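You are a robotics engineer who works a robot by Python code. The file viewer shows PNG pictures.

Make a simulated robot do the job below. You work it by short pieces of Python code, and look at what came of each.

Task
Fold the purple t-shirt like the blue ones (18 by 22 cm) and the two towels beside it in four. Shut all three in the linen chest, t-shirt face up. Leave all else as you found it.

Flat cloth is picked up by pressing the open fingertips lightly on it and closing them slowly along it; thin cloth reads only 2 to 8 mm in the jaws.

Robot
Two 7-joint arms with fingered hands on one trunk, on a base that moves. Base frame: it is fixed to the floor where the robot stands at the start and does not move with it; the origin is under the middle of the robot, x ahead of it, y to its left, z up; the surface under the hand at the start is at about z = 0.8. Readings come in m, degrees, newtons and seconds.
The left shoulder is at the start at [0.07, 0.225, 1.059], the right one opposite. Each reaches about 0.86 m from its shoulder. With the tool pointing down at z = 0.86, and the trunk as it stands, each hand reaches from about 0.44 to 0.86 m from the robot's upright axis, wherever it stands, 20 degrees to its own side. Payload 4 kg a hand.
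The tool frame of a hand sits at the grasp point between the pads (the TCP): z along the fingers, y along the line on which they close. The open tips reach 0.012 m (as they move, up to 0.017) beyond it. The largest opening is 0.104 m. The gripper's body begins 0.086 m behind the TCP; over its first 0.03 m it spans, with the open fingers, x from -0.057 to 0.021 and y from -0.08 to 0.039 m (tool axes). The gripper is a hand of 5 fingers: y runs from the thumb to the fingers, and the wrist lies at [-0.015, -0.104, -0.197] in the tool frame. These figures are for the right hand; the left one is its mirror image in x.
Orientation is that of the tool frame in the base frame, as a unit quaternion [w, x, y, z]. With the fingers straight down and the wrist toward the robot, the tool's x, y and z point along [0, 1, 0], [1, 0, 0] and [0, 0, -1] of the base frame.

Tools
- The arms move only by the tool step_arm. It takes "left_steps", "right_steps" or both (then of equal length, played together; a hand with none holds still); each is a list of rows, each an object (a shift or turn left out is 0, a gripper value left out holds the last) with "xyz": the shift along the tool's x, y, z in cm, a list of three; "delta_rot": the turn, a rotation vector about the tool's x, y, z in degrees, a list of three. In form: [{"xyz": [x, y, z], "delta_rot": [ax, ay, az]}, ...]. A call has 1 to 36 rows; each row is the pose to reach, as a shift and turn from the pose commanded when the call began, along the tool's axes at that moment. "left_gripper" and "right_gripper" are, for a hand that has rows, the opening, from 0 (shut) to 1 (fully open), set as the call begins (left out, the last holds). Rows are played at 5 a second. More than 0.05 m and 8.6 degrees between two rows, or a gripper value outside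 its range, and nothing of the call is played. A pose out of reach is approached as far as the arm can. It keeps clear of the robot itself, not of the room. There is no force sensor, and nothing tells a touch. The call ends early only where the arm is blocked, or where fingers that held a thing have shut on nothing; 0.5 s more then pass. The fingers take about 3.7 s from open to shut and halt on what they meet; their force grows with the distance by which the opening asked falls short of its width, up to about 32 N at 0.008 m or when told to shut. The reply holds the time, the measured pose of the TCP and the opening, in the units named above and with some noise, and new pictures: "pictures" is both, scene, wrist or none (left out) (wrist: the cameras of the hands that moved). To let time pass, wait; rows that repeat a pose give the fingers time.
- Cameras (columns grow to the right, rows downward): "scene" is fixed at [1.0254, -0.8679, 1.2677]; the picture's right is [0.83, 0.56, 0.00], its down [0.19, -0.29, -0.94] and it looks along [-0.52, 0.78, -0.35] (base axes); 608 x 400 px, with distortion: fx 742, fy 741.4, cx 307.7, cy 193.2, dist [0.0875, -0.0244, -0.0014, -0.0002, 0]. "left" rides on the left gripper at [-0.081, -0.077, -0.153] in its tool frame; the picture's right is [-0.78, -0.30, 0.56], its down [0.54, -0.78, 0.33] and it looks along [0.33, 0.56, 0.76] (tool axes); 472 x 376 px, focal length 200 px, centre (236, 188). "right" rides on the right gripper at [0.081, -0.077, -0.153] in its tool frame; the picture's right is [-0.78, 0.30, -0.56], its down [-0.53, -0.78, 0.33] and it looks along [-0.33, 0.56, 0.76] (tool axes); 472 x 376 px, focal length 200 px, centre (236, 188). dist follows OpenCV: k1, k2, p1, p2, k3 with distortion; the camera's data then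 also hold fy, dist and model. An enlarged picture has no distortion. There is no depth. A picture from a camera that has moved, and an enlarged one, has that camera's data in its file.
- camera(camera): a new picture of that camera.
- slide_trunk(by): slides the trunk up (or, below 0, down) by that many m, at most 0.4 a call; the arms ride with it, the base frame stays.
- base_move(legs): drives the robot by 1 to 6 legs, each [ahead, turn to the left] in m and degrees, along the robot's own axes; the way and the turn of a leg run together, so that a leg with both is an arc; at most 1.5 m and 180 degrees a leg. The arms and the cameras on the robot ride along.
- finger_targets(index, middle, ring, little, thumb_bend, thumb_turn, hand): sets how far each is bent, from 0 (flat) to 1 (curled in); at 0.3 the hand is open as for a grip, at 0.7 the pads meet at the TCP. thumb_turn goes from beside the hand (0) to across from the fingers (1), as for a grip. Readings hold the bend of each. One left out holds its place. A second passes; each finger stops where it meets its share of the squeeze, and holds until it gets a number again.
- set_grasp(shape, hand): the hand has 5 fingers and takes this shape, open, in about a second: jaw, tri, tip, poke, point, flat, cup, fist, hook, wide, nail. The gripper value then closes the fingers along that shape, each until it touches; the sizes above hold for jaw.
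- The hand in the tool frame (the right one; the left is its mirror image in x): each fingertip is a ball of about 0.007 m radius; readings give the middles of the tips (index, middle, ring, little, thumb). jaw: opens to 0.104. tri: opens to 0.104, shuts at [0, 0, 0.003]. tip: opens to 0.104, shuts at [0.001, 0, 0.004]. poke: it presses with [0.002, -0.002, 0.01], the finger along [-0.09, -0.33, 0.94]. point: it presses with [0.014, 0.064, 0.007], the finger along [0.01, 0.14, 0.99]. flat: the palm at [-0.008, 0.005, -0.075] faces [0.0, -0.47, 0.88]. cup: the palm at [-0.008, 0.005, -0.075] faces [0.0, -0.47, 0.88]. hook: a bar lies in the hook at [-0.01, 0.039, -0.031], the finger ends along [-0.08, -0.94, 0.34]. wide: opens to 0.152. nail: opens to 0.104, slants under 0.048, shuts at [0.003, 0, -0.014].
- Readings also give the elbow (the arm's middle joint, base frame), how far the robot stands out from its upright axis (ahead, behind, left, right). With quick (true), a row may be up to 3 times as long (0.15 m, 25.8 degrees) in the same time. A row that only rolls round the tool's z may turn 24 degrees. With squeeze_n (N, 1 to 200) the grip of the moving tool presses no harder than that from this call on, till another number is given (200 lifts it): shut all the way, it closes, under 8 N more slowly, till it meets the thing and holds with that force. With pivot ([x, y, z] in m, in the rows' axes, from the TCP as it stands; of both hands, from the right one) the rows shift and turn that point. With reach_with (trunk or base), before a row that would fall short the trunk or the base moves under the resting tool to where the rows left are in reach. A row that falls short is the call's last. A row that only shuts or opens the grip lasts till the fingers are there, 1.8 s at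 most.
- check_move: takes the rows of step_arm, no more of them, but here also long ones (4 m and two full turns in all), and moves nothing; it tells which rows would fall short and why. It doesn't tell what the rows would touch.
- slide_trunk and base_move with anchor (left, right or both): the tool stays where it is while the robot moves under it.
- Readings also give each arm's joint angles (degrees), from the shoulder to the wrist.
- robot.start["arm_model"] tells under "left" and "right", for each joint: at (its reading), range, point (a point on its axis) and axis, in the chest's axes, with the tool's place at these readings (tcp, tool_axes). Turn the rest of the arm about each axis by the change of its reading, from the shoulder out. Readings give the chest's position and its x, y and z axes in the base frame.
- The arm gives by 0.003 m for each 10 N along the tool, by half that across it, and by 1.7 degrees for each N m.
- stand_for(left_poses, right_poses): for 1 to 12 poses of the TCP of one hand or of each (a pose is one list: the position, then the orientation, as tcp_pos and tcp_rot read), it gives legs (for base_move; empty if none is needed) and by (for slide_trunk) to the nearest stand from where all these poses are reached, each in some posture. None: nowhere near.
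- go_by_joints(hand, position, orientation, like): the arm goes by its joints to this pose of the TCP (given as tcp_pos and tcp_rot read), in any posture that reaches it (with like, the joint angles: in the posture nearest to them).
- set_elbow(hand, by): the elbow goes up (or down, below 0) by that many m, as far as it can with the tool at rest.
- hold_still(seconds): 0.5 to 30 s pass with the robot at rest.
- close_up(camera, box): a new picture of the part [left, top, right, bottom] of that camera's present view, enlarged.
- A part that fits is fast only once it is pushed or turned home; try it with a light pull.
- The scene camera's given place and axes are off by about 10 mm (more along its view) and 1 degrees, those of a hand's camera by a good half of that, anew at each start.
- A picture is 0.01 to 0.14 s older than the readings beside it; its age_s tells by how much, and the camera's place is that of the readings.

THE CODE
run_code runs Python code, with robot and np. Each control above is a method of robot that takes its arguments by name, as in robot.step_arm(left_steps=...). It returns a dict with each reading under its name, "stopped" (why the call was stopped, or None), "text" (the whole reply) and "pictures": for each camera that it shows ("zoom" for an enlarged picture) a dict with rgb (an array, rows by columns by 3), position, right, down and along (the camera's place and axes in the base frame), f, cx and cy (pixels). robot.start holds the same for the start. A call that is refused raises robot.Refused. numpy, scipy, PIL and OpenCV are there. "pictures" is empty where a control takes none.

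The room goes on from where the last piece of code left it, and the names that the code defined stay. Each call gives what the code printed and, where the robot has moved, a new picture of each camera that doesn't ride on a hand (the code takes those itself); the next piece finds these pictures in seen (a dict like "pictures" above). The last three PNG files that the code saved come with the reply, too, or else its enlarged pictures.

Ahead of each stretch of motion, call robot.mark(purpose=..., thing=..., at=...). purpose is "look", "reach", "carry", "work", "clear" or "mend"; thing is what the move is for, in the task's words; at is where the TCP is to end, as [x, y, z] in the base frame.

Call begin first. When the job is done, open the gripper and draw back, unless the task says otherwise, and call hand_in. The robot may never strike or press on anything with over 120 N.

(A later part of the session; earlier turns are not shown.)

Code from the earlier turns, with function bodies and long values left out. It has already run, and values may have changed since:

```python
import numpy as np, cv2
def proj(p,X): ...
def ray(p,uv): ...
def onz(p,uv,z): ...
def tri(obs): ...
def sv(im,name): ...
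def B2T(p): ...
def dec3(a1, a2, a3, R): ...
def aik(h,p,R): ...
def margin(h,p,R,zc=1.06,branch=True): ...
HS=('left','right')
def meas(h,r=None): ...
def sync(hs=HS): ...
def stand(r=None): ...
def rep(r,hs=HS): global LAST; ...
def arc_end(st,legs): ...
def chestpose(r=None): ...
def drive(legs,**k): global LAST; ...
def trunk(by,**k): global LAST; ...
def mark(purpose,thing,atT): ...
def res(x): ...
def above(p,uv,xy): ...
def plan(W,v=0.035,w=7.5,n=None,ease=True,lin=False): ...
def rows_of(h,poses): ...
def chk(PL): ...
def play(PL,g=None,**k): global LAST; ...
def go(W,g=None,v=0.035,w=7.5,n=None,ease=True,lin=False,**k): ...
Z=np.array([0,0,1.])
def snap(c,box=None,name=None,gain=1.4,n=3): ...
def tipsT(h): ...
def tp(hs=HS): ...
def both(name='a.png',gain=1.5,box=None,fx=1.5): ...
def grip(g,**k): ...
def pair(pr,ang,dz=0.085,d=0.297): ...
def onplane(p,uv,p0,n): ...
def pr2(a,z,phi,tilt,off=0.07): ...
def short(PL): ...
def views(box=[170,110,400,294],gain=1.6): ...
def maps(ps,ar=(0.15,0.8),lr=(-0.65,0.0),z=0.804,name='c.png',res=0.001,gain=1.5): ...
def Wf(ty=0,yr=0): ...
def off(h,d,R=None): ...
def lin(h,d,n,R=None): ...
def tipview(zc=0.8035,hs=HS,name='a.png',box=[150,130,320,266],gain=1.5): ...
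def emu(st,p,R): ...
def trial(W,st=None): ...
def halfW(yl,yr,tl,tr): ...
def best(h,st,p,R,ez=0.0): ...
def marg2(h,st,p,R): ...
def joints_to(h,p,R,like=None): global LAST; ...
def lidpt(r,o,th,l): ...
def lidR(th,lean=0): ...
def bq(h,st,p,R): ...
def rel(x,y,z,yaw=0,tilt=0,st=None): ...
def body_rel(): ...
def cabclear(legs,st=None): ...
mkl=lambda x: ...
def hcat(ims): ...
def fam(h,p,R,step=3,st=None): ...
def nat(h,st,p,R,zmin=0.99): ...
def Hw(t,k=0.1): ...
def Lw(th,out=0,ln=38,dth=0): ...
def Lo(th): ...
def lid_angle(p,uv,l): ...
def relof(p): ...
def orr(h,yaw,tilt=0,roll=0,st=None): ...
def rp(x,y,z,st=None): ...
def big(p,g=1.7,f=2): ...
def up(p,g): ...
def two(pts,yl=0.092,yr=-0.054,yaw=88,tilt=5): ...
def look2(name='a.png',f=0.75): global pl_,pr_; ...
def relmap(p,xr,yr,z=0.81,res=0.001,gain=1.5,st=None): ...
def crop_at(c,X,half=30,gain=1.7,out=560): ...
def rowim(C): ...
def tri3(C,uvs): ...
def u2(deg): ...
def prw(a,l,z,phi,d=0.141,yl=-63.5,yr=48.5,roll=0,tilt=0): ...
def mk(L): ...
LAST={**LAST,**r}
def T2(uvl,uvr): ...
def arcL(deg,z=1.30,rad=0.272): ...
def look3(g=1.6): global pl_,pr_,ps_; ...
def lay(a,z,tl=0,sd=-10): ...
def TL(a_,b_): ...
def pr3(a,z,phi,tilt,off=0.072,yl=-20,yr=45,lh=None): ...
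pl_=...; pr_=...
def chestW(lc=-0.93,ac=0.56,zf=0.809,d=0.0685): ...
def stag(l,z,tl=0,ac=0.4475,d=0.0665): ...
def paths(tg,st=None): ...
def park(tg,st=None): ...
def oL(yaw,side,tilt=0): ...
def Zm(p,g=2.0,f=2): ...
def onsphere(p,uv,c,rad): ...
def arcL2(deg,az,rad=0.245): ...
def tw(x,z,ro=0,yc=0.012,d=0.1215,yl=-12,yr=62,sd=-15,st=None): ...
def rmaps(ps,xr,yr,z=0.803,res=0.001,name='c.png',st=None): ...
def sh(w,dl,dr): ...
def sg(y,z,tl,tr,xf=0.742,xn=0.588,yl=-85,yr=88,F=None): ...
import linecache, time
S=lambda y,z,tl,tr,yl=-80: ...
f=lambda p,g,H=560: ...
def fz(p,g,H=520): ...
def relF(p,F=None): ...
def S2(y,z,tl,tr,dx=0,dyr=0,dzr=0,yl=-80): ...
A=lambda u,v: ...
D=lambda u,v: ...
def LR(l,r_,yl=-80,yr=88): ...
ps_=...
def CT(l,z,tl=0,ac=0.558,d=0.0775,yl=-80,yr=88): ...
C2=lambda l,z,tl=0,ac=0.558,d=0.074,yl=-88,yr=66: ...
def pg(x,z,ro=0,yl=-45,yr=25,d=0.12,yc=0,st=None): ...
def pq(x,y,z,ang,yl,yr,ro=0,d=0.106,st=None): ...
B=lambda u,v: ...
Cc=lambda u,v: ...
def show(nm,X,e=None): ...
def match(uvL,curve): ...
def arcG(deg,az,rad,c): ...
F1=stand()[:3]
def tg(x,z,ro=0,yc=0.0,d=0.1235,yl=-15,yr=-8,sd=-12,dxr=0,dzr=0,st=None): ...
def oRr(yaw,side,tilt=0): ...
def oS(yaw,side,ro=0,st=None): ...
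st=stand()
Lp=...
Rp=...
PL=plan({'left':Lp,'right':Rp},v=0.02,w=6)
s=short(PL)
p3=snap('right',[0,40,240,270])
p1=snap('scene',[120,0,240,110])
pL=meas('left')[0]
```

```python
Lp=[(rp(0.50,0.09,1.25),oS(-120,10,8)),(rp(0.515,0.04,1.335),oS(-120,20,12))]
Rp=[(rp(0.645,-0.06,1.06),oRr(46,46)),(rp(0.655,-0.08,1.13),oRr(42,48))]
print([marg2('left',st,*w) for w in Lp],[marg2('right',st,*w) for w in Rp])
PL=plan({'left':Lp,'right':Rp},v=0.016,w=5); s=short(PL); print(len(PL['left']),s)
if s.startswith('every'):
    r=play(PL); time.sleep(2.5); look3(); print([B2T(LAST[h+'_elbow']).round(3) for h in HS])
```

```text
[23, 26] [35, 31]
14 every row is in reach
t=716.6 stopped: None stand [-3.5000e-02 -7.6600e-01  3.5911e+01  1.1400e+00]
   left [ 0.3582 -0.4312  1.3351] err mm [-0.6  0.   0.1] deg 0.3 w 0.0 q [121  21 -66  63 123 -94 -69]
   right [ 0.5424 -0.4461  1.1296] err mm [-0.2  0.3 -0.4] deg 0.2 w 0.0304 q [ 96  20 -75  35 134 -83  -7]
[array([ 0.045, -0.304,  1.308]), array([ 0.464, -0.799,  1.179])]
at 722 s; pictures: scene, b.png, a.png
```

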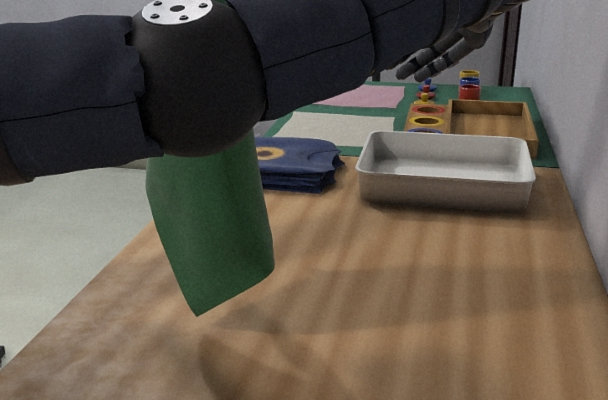

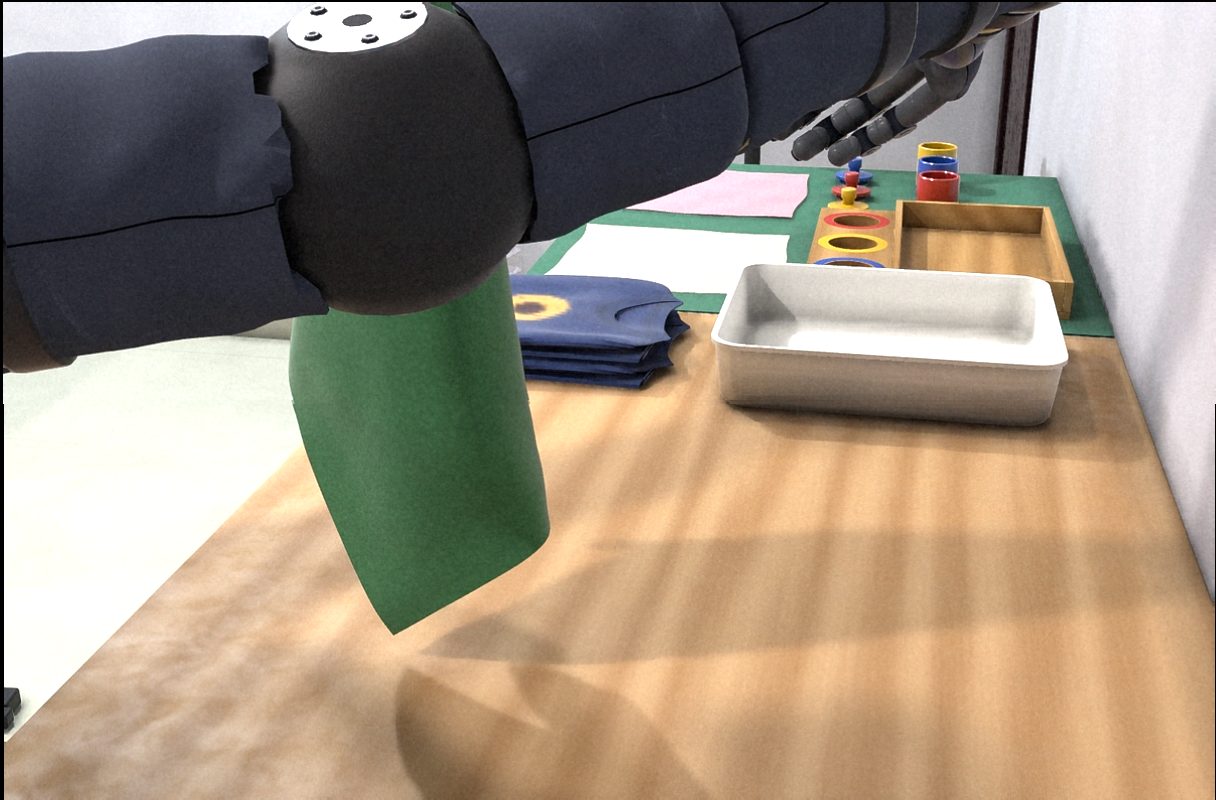

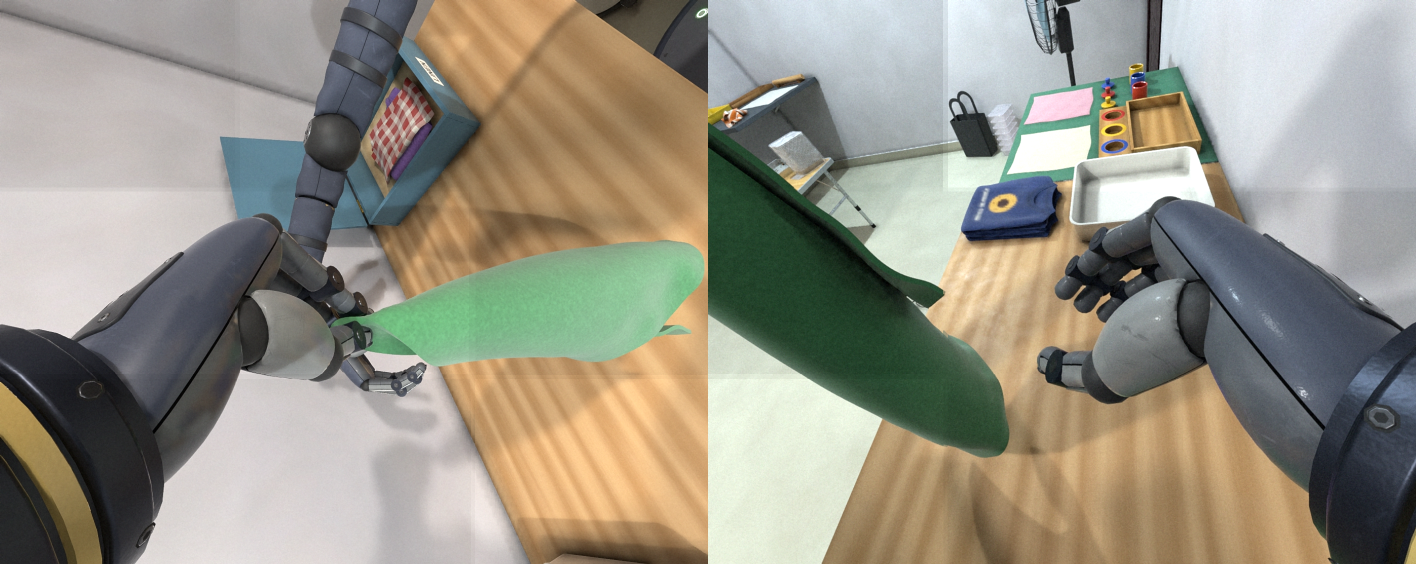

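```python
p3=snap('right',[60,120,200,260]); p2=snap('left',[330,160,472,270])
a=fz(p2,1.6,620); b=fz(p3,2.8,620); print(a.shape); sv(np.hstack([a,b]),'a.png')
pL=meas('left')[0]
for rad in (0.265,0.28): print([relof(x).round(3) for x in onsphere(pr_,np.array((943-708,292.))*2,pL,rad)])
print(relof(pr_['position']).round(3),relof(pl_['position']).round(3))
Xs=onsphere(pr_,np.array((943-708,292.))*2,pL,0.275)[1]; print(np.array(proj(pl_,Xs))/2, np.array(proj(ps_,Xs)))
```

```text
(620, 778, 3)
[array([ 0.637, -0.192,  1.297]), array([0.587, 0.05 , 1.08 ])]
[array([ 0.641, -0.209,  1.312]), array([0.583, 0.067, 1.065])]
[ 0.634 -0.176  1.282] [0.421 0.173 1.437]
[549.40690467 358.73453909] [536.84497938 181.06852577]
at 723 s; pictures: a.png
```

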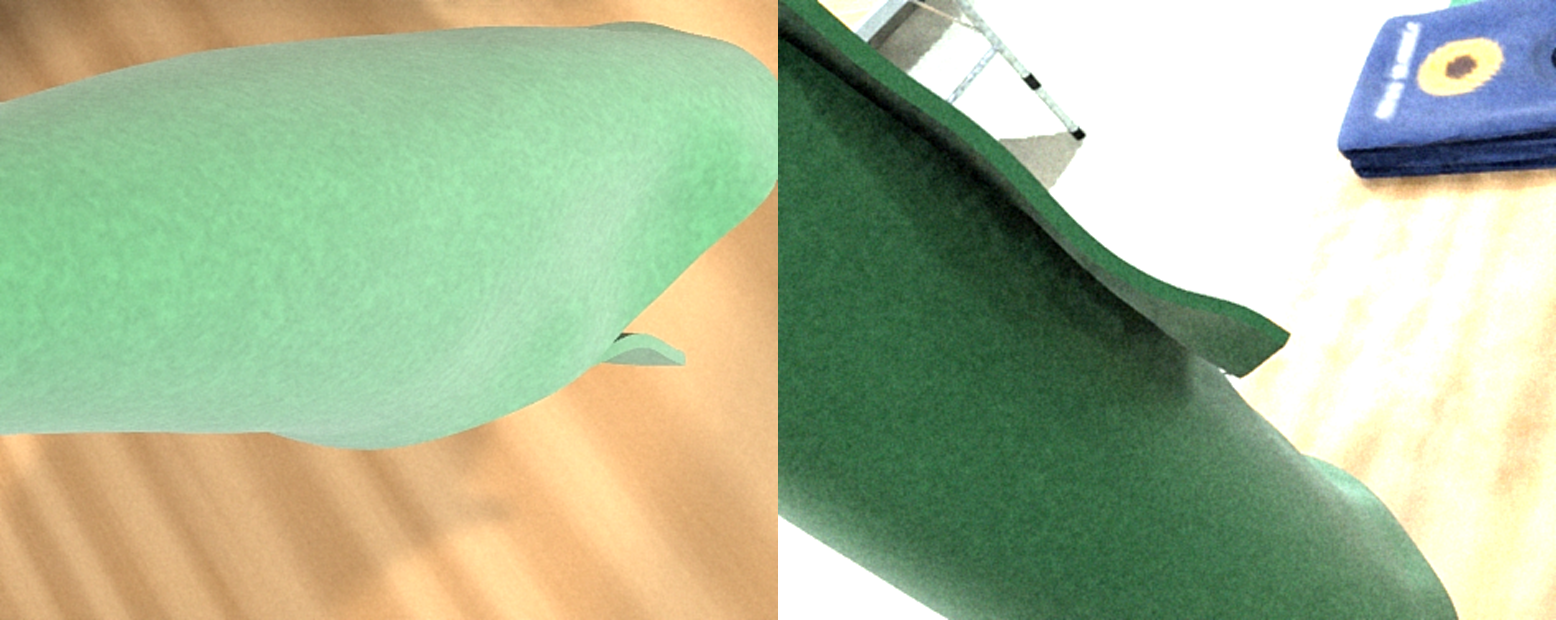

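```python
k3=p3['rgb'].shape[0]/620; pa=p3; obsA=(pa,np.array([1290-778,335])*k3); obsA2=(pa,np.array([1240-778,376])*k3)
X0=onsphere(*obsA,pL,0.275)[1]
RP=oRr(48,52); pre=X0-0.055*RP[:,2]+0.008*Z
print(relof(pre),marg2('right',st,pre,RP),marg2('right',st,X0+0.02*RP[:,2],RP))
PL=plan({'right':[(pre,RP)]},v=0.018,w=5); s=short(PL); print(len(PL['right']),s)
if s.startswith('every'):
    mark('reach','towels',X0)
    r=play(PL,{'right':0.3}); time.sleep(1)
    p3=snap('right',[130,150,270,275]); b=fz(p3,2.8,760); print(b.shape, np.array(proj(p3,X0))*760/p3['rgb'].shape[0]); sv(b,'a.png'); look2('b.png')
```

```text
[0.61775666 0.02851487 1.11184504] 36 40
8 every row is in reach
t=725.3 stopped: None stand [-3.5000e-02 -7.6600e-01  3.5911e+01  1.1400e+00]
   right [ 0.4486 -0.3791  1.1111] err mm [-0.1  1.1 -0.7] deg 0.2 w 0.0304 q [ 93  14 -76  43 136 -76  -2]
(760, 954, 3) [536.08082655 480.71190291]
at 727 s; pictures: scene, a.png, b.png
```

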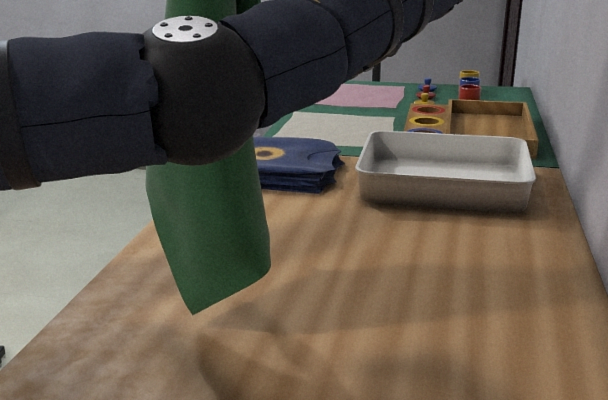

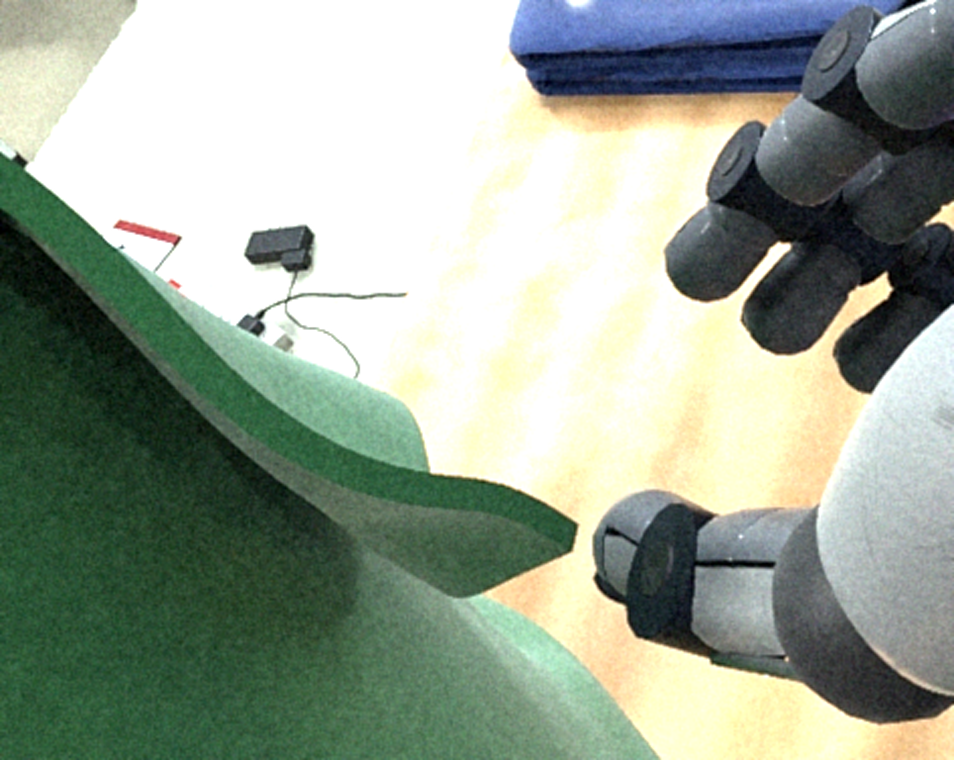

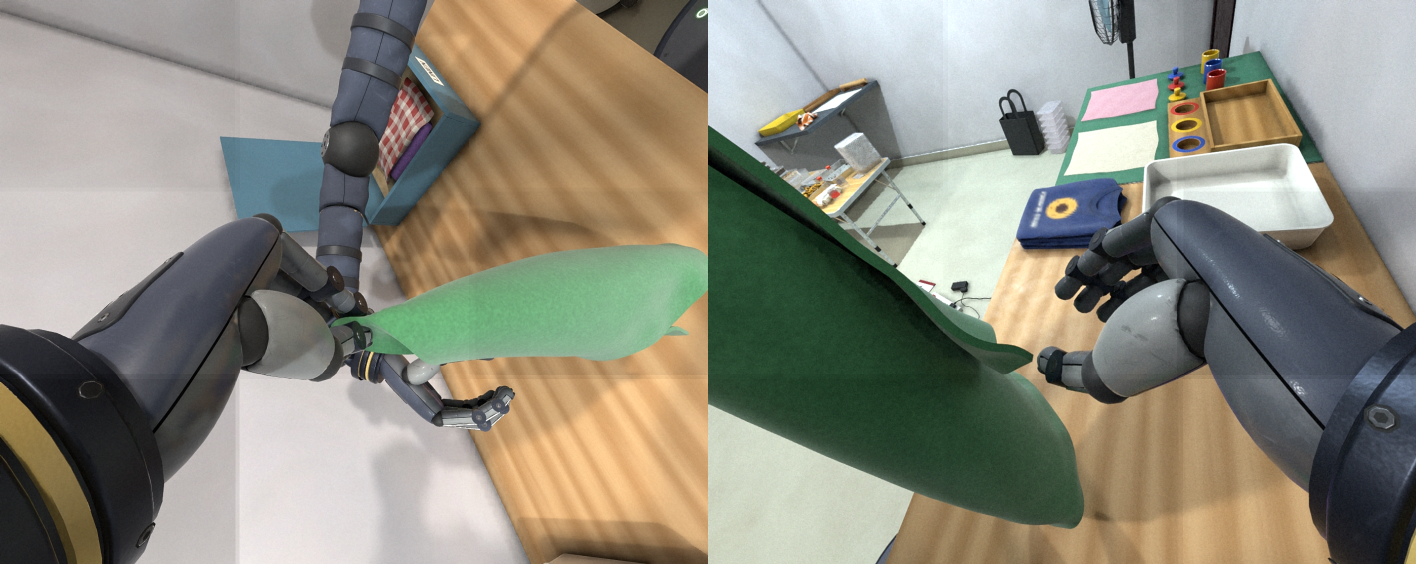

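```python
kb=p3['rgb'].shape[0]/760; pb=p3; pR,RRm=meas('right')
def shw(nm,X,e=None): print(nm,relof(X).round(4),'tool',(RRm.T@(X-pR)).round(4),None if e is None else np.round(e,4),'r %.3f'%np.linalg.norm(X-pL))
X1,e=tri([obsA,(pb,np.array([577,524.])*kb)]); shw('corner',X1,e)
shw('sphere',onsphere(pb,np.array([577,524.])*kb,pL,0.275)[1])
X2,e=tri([obsA2,(pb,np.array([462,598.])*kb)]); shw('bottom',X2,e)
r0=np.linalg.norm(X1-pL)
for uv,dr in [((505,487),0.012),((430,473),0.026),((320,435),0.05),((220,360),0.075)]: shw('edge',onsphere(pb,np.array(uv,float)*kb,pL,r0-dr)[1])
print(np.array(LAST['right_fingertips']))
time.sleep(2); p3=snap('right',[130,150,270,275]); sv(fz(p3,2.8,760),'a.png')
```

```text
corner [0.5924 0.0275 1.0973] tool [ 0.0003 -0.0186  0.0227] [0.0007 0.0007] r 0.251
sphere [0.5895 0.0445 1.0705] tool [-0.0124 -0.0079  0.0499] None r 0.275
bottom [0.5717 0.0306 1.0899] tool [ 0.0052 -0.0302  0.041 ] [0.0008 0.0008] r 0.252
edge [0.5868 0.0327 1.1079] tool [ 0.0133 -0.0185  0.0222] None r 0.239
edge [0.58   0.0321 1.1205] tool [ 0.0261 -0.0235  0.018 ] None r 0.225
edge [0.5746 0.0272 1.1442] tool [ 0.0452 -0.0308  0.0039] None r 0.201
edge [0.5766 0.0175 1.1725] tool [ 0.0625 -0.0367 -0.0197] None r 0.176
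[[ 0.0061  0.0229  0.0047]
 [-0.0105  0.0232  0.0042]
 [-0.0278  0.0231  0.0001]
 [-0.0413  0.0247 -0.0113]
 [ 0.0001 -0.0238  0.0027]]
at 727 s; pictures: a.png
```

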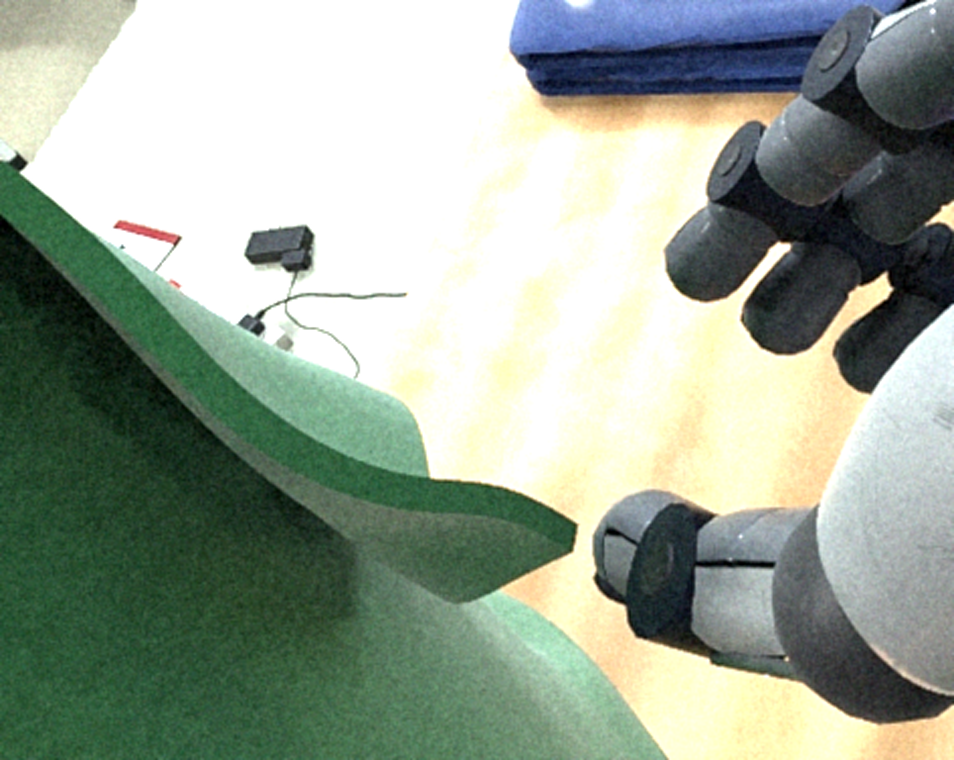

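```python
pb=p3; kb=pb['rgb'].shape[0]/760
P_=pR+RRm@np.array([0.008,-0.017,0.0])
r=go({'right':[(P_,RP)]},{'right':0.22},n=3)
p3=snap('right',[130,150,270,275]); sv(fz(p3,2.8,760),'a.png')
```

```text
t=727.7 stopped: None stand [-3.5000e-02 -7.6600e-01  3.5911e+01  1.1390e+00]
   right [ 0.4418 -0.3954  1.1176] err mm [-0.1  0.1  0.2] deg 0.3 w 0.0201 q [ 94  19 -78  51 138 -73   0]
at 728 s; pictures: scene, a.png
```

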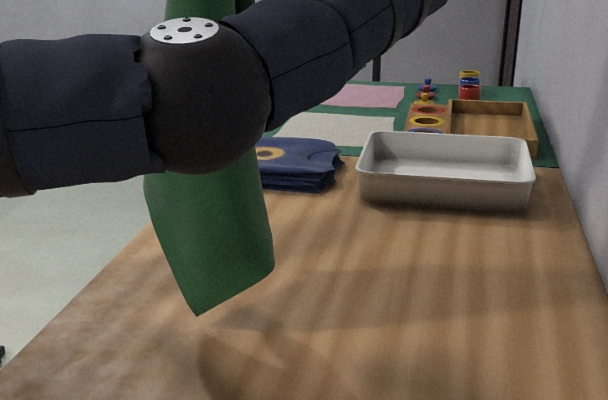

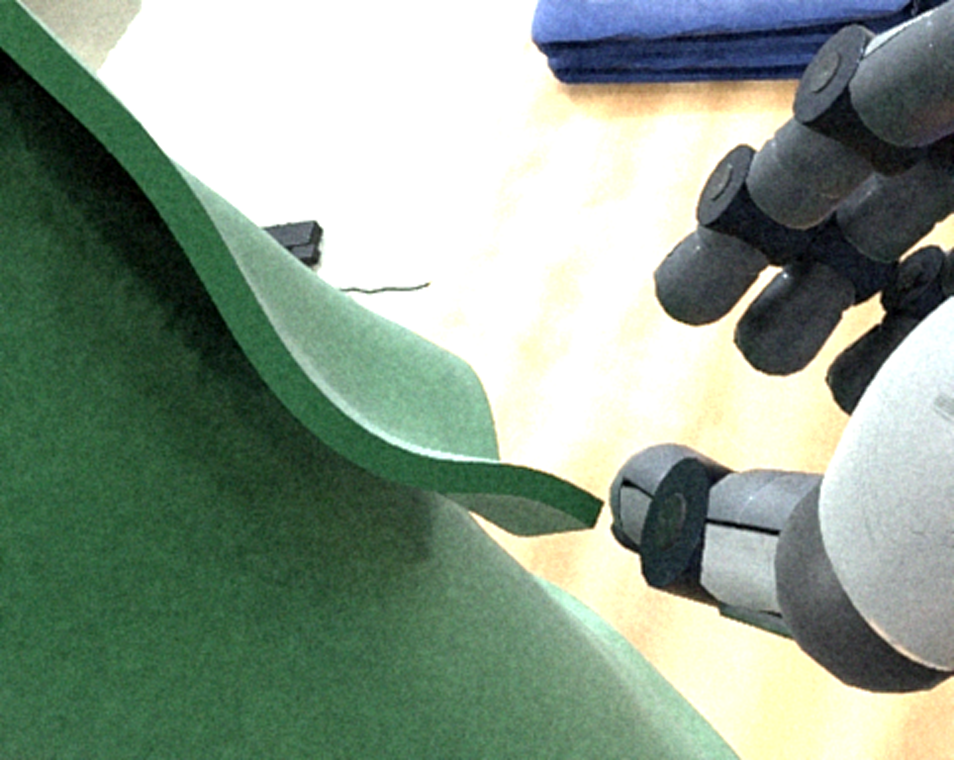

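```python
r=robot.hold_still(seconds=2); rep(r,['right'])
pc=snap('right',[130,150,270,275]); sv(fz(pc,2.8,760),'a.png'); look2('b.png')
```

```text
t=730.4 stopped: None stand [-3.5000e-02 -7.6600e-01  3.5911e+01  1.1390e+00]
   right [ 0.4419 -0.3951  1.1171] err mm [ 0.   0.4 -0.3] deg 0.3 w 0.0205 q [ 94  18 -78  51 138 -73   0]
at 730 s; pictures: scene, a.png, b.png
```

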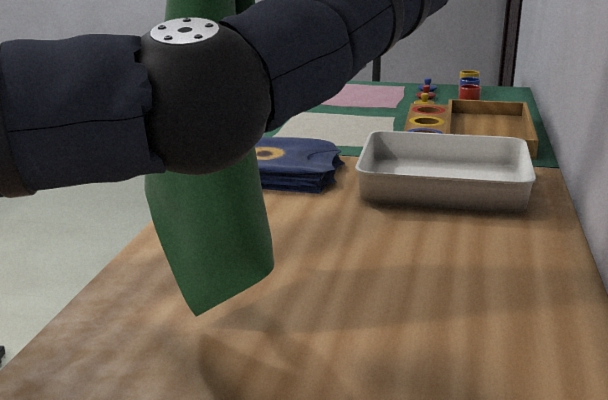

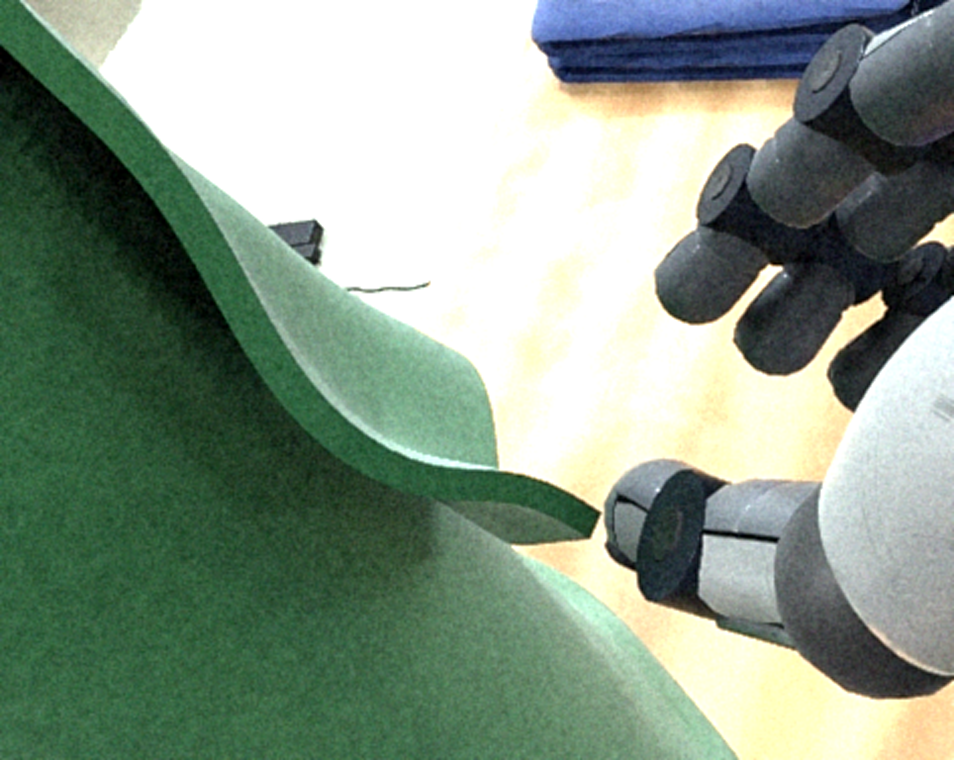

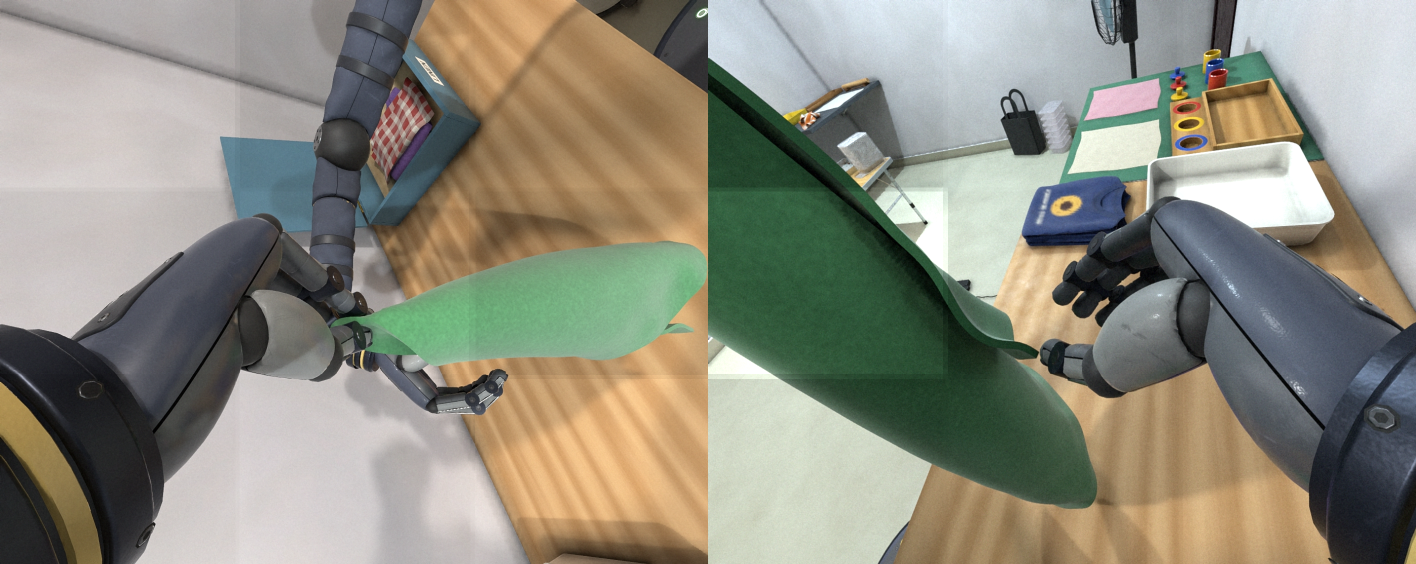

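```python
pR,RRm=meas('right'); kc=pc['rgb'].shape[0]/760
for nm,ua,ub in [('bottom vertex',(458,602),(515,545)),('roll kink',(355,545),(437,503)),('lobe',(405,403),(468,360))]:
    X,e=tri([(pb,np.array(ua,float)*kb),(pc,np.array(ub,float)*kc)]); shw(nm,X,e)
for rr in (0.235,0.245):
    shw('corner free',onsphere(pb,np.array([577,524.])*kb,pL,rr)[1])
    for uv,dr in [((505,492),0.012),((430,480),0.026),((320,440),0.05)]: shw('   edge',onsphere(pb,np.array(uv,float)*kb,pL,rr-dr)[1])
print(np.array(proj(pc,tipsT('right')[4]))/kc)
```

```text
bottom vertex [0.5537 0.0691 1.028 ] tool [-0.0268  0.003   0.1098] [0.0005 0.0005] r 0.311
roll kink [0.5501 0.0623 1.0694] tool [ 0.0045 -0.0046  0.0827] [0.0019 0.0019] r 0.269
lobe [0.5632 0.1025 1.0544] tool [0.0034 0.0342 0.1055] [0.0003 0.0003] r 0.292
corner free [0.5958 0.0159 1.1159] tool [ 0.0008 -0.0086  0.0029] None r 0.235
   edge [0.5902 0.0189 1.1264] tool [ 0.0128 -0.0101  0.0013] None r 0.223
   edge [0.5847 0.0164 1.1397] tool [ 0.0247 -0.0157 -0.0051] None r 0.209
   edge [0.5823 0.0072 1.1661] tool [ 0.0428 -0.0241 -0.0248] None r 0.185
corner free [0.5942 0.0234 1.104 ] tool [-0.0047 -0.004   0.0152] None r 0.245
   edge [0.5879 0.0274 1.1143] tool [ 0.0079 -0.0053  0.0145] None r 0.233
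   edge [0.5815 0.0259 1.1271] tool [ 0.0202 -0.0107  0.0096] None r 0.219
   edge [0.5772 0.02   1.1515] tool [ 0.039  -0.018  -0.0061] None r 0.195
[641.84022843 510.55899548]
at 730 s; pictures: none, as the robot has not moved
```

```python
RP2=oRr(60,52)
P_=pR+RRm@np.array([-0.002,-0.004,-0.014])
print(marg2('right',st,P_,RP2))
r=go({'right':[(P_,RP2)]},{'right':0.26},n=3); r=robot.hold_still(seconds=1); rep(r,['right'])
pd=snap('right',[130,150,270,275]); sv(fz(pd,2.8,760),'a.png')
```

```text
-1
t=731.6 stopped: None stand [-3.5000e-02 -7.6600e-01  3.5911e+01  1.1390e+00]
   right [ 0.4531 -0.4004  1.1246] err mm [-0.5 -0.   0.4] deg 0.2 w 0.0247 q [ 97   2 -76  15 139 -97 -18]
t=732.6 stopped: None stand [-3.5000e-02 -7.6600e-01  3.5911e+01  1.1390e+00]
   right [ 0.4535 -0.4     1.1243] err mm [-0.1  0.4  0.1] deg 0.3 w 0.0247 q [ 97   2 -76  15 139 -97 -18]
at 733 s; pictures: scene, a.png
```

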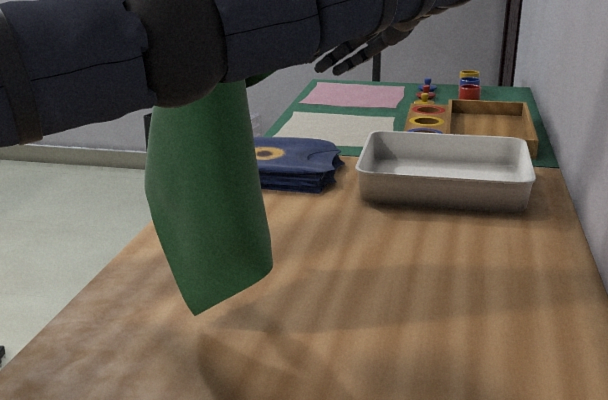

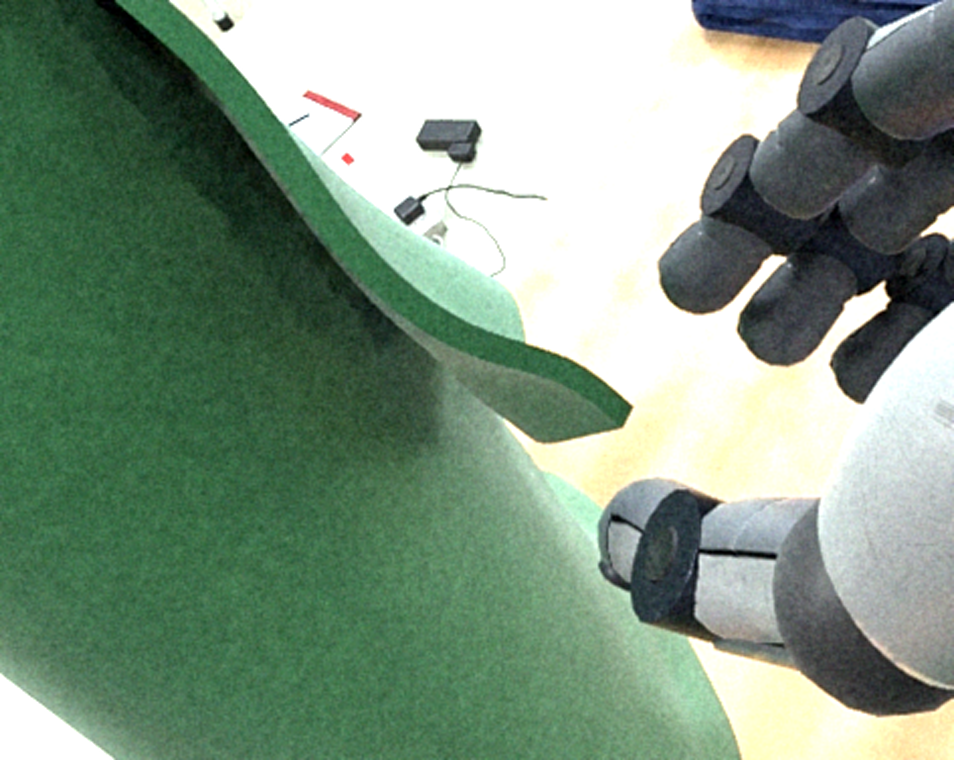

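```python
p1=snap('scene',[230,35,350,105]); a=fz(p1,2.2,700); sv(a,'a.png'); print(a.shape)
pR,RRm=meas('right'); k1=p1['rgb'].shape[0]/700
print([ (np.array(proj(p1,t))/k1).round() for t in tipsT('right')])
```

```text
(700, 1072, 3)
[array([642., 118.]), array([723., 228.]), array([833., 318.]), array([971., 350.]), array([652., 221.])]
at 733 s; pictures: a.png
```

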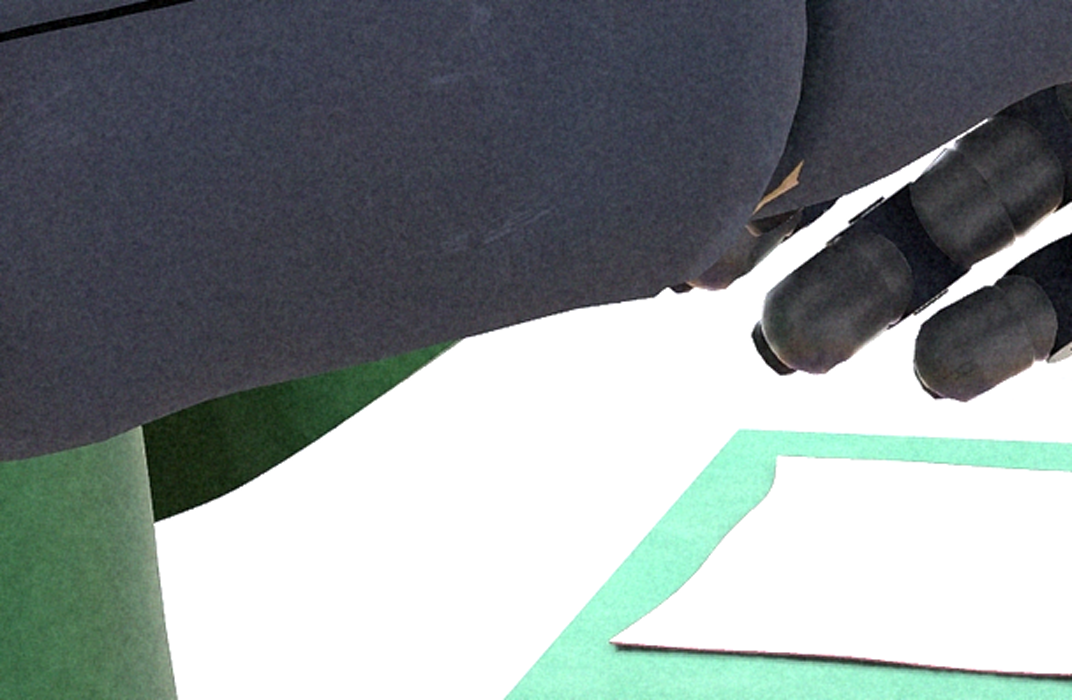

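```python
kd=pd['rgb'].shape[0]/760
for nm,uv in [('corner',(624,427)),('bottom vertex',(540,443)),('bottom2',(500,418))]:
    v=ray(pd,np.array(uv,float)*kd)
    for t in np.arange(0.19,0.262,0.01):
        X=pd['position']+t*v; print(nm,'%.2f'%t,(np.array(proj(p1,X))/k1).round(),'tool',(RRm.T@(X-pR)).round(4),'r %.3f'%np.linalg.norm(X-pL))
```

```text
corner 0.19 [579. 224.] tool [ 0.0025 -0.0043  0.0136] r 0.234
corner 0.20 [549. 282.] tool [-0.0013 -0.0004  0.0219] r 0.241
corner 0.21 [520. 339.] tool [-0.0051  0.0036  0.0303] r 0.247
corner 0.22 [491. 396.] tool [-0.009   0.0076  0.0386] r 0.254
corner 0.23 [463. 451.] tool [-0.0128  0.0115  0.047 ] r 0.261
corner 0.24 [436. 505.] tool [-0.0166  0.0155  0.0553] r 0.269
corner 0.25 [408. 559.] tool [-0.0204  0.0195  0.0636] r 0.276
corner 0.26 [382. 612.] tool [-0.0242  0.0235  0.072 ] r 0.284
bottom vertex 0.19 [486. 207.] tool [ 0.0117 -0.0106  0.0202] r 0.227
bottom vertex 0.20 [452. 264.] tool [ 0.0084 -0.007   0.0289] r 0.233
bottom vertex 0.21 [418. 321.] tool [ 0.005  -0.0034  0.0376] r 0.240
bottom vertex 0.22 [385. 377.] tool [0.0017 0.0003 0.0463] r 0.247
bottom vertex 0.23 [353. 433.] tool [-0.0016  0.0039  0.055 ] r 0.254
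bottom vertex 0.24 [321. 487.] tool [-0.0049  0.0076  0.0637] r 0.261
bottom vertex 0.25 [290. 540.] tool [-0.0083  0.0112  0.0724] r 0.268
bottom vertex 0.26 [259. 593.] tool [-0.0116  0.0148  0.0811] r 0.276
bottom2 0.19 [440. 171.] tool [ 0.0185 -0.0095  0.0222] r 0.221
bottom2 0.20 [404. 227.] tool [ 0.0155 -0.0058  0.031 ] r 0.227
bottom2 0.21 [369. 282.] tool [ 0.0126 -0.0021  0.0398] r 0.234
bottom2 0.22 [334. 337.] tool [0.0096 0.0016 0.0486] r 0.241
bottom2 0.23 [300. 391.] tool [0.0066 0.0053 0.0574] r 0.247
bottom2 0.24 [266. 443.] tool [0.0037 0.009  0.0662] r 0.254
bottom2 0.25 [233. 495.] tool [0.0007 0.0127 0.075 ] r 0.262
bottom2 0.26 [200. 547.] tool [-0.0023  0.0164  0.0838] r 0.269
at 733 s; pictures: none, as the robot has not moved
```

```python
Pa=pR+RRm@np.array([0.014,0.001,0.012]); Pb=pR+RRm@np.array([0.016,0.001,0.043])
PL=plan({'right':[(Pa,RP2),(Pb,RP2)]},v=0.01); s=short(PL); print(len(PL['right']),s)
if s.startswith('every'):
    r=play(PL)
    pd=snap('right',[150,150,290,275]); sv(fz(pd,2.8,700),'a.png'); p1=snap('scene',[210,25,330,105]); sv(fz(p1,2.2,500),'b.png')
```

```text
7 every row is in reach
t=735.1 stopped: None stand [-3.5000e-02 -7.6600e-01  3.5911e+01  1.1410e+00]
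   right [ 0.4098 -0.403   1.1105] err mm [-0.1  0.4  0.2] deg 0.3 w 0.0247 q [ 93  14 -77  46 140 -82  -7]
at 735 s; pictures: scene, a.png, b.png
```

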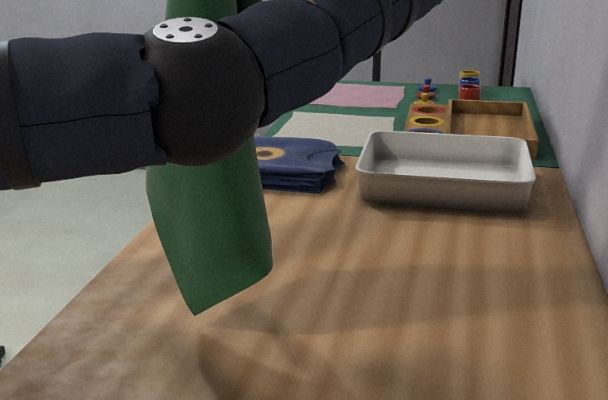

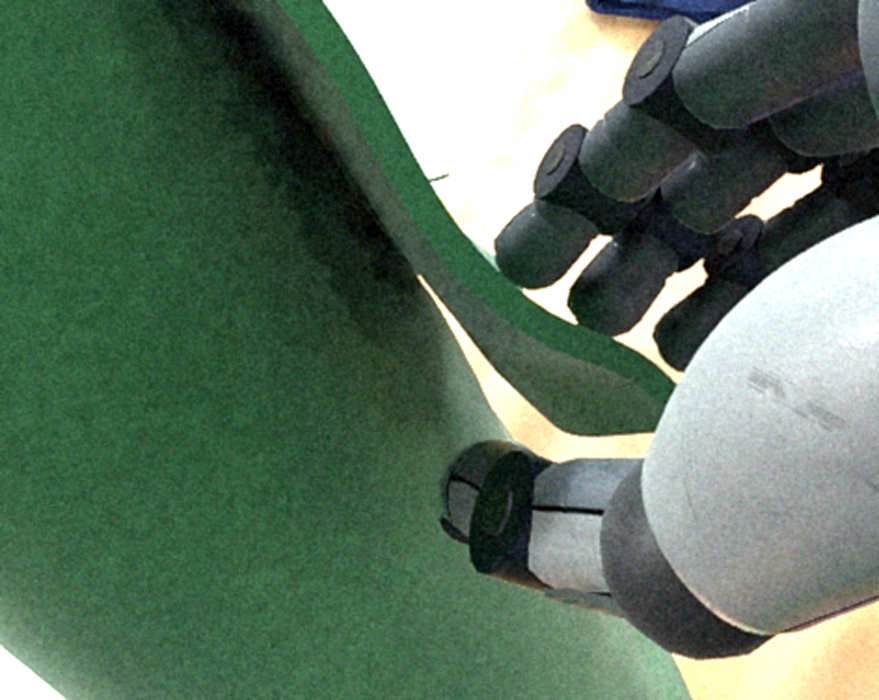

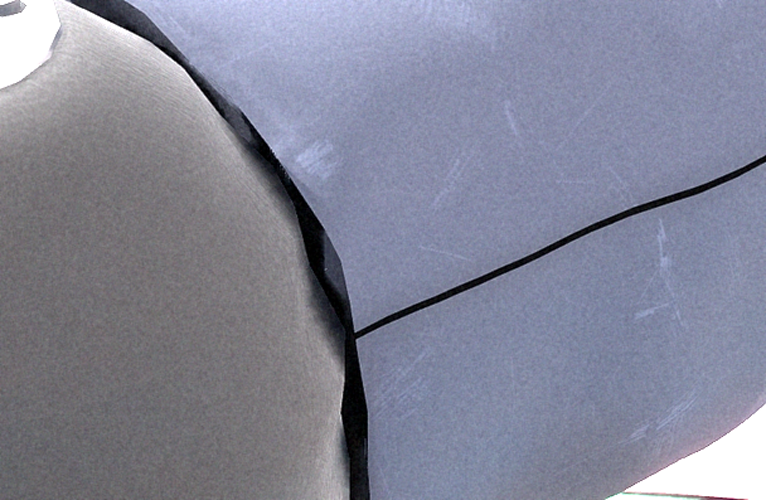

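```python
r=grip({'right':0}); tp(['right'])
def pair(c,el,az,dist):  # right hand seen from the left hand
    v=np.cos(np.radians(el))*u2(az+F1[2])-np.sin(np.radians(el))*Z; c=rp(*c,F1); return c,c+dist*v
a1,b1=pair((0.525,0.05,1.33),64,-35,0.236); a2,b2=pair((0.55,0.075,1.32),45,-68,0.24)
W={'left':[(a1,oS(-100,19,12)),(a2,oS(-72,17,12))],'right':[(b1,oRr(45,46)),(b2,oRr(26,36))]}
PL=plan(W,v=0.016,w=5); s=short(PL); print(len(PL['left']),s,np.round([np.linalg.norm(a[0]-b[0]) for a,b in zip(PL['left'],PL['right'])],3))
if s.startswith('every'):
    mark('work','towels',rp(0.66,-0.12,1.29))
    r=play(PL); look3()
```

```text
t=737.4 stopped: None stand [-3.5000e-02 -7.6600e-01  3.5911e+01  1.1410e+00]
   right [ 0.4097 -0.4026  1.1104] err mm [-0.2  0.7  0.1] deg 0.3 w 0.0 q [ 93  14 -77  46 140 -82  -7]
     right tips z [1.1129 1.1006 1.0887 1.0843 1.1078] y [ 0.0045  0.004  -0.0003  0.0017 -0.006 ] [0.69, 0.71, 0.72, 0.72, 0.7, 1.0]
12 every row is in reach [0.233 0.234 0.235 0.236 0.236 0.236 0.236 0.236 0.236 0.237 0.239 0.24 ]
t=740.4 stopped: None stand [-3.5000e-02 -7.6600e-01  3.5911e+01  1.1400e+00]
   left [ 0.3661 -0.3821  1.3202] err mm [-0.5  0.2  0.2] deg 0.2 w 0.0 q [126  31 -78  80 104 -77 -22]
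   right [ 0.51   -0.4721  1.1507] err mm [-0.4  0.3  0.4] deg 0.1 w 0.0 q [105  38 -86  75 121 -61  22]
at 743 s; pictures: scene, b.png, a.png
```

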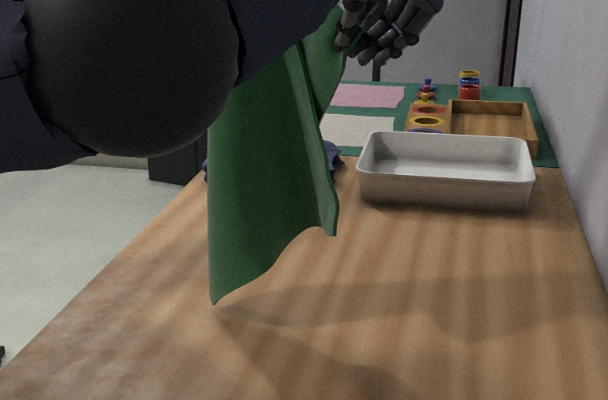

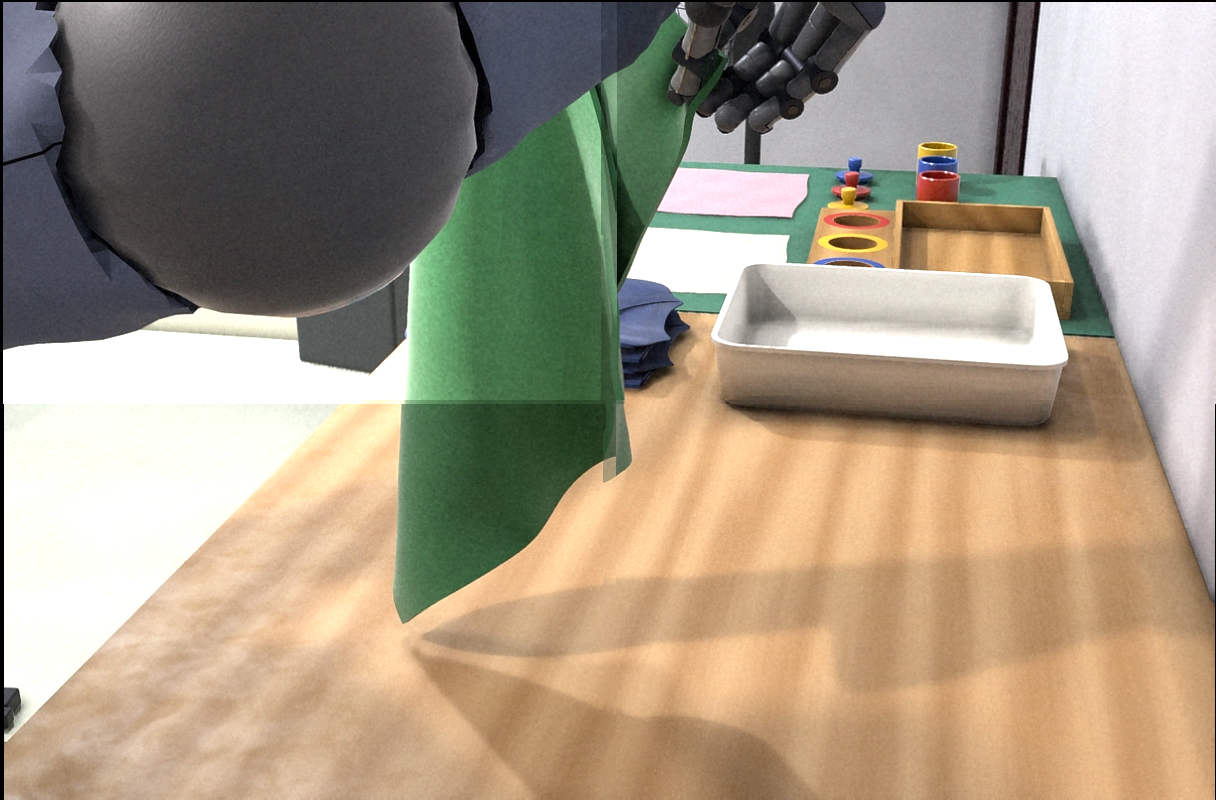

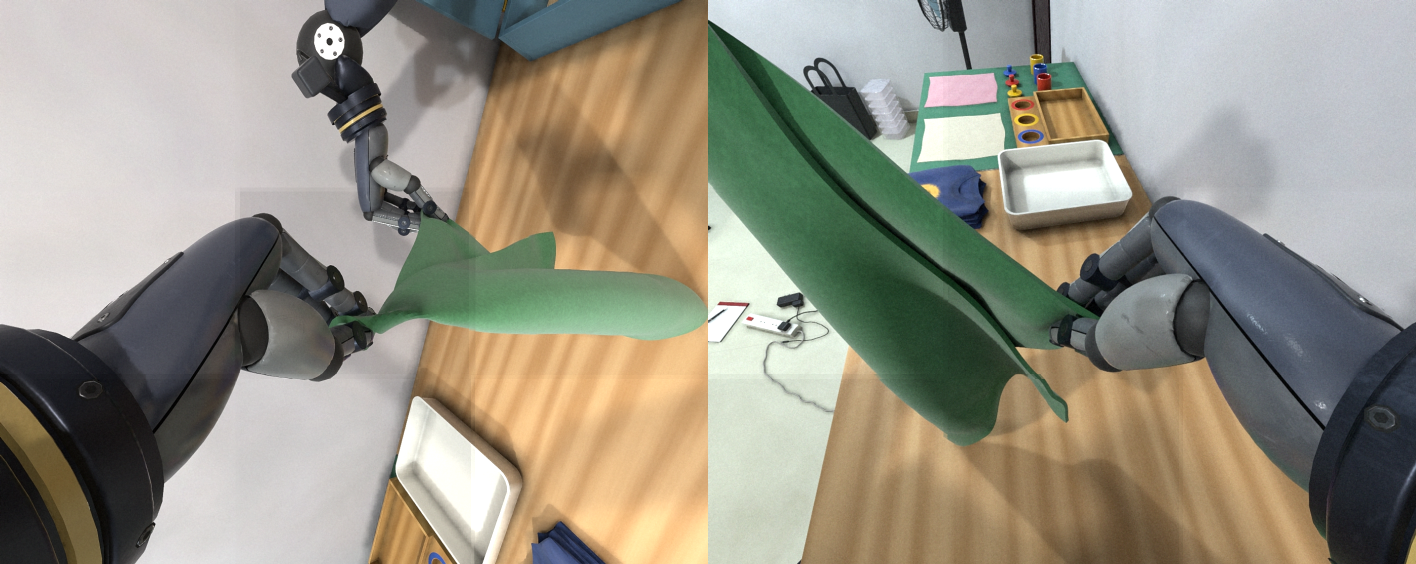

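```python
print(LAST['clock'],relof(meas('left')[0]),relof(meas('right')[0]))
p2=snap('left',[205,130,385,260]); sv(fz(p2,1.6,760),'a.png')
```

```text
740.4 [0.55001228 0.07536106 1.3202    ] [ 0.61373034 -0.08191532  1.1507    ]
at 746 s; pictures: a.png
```

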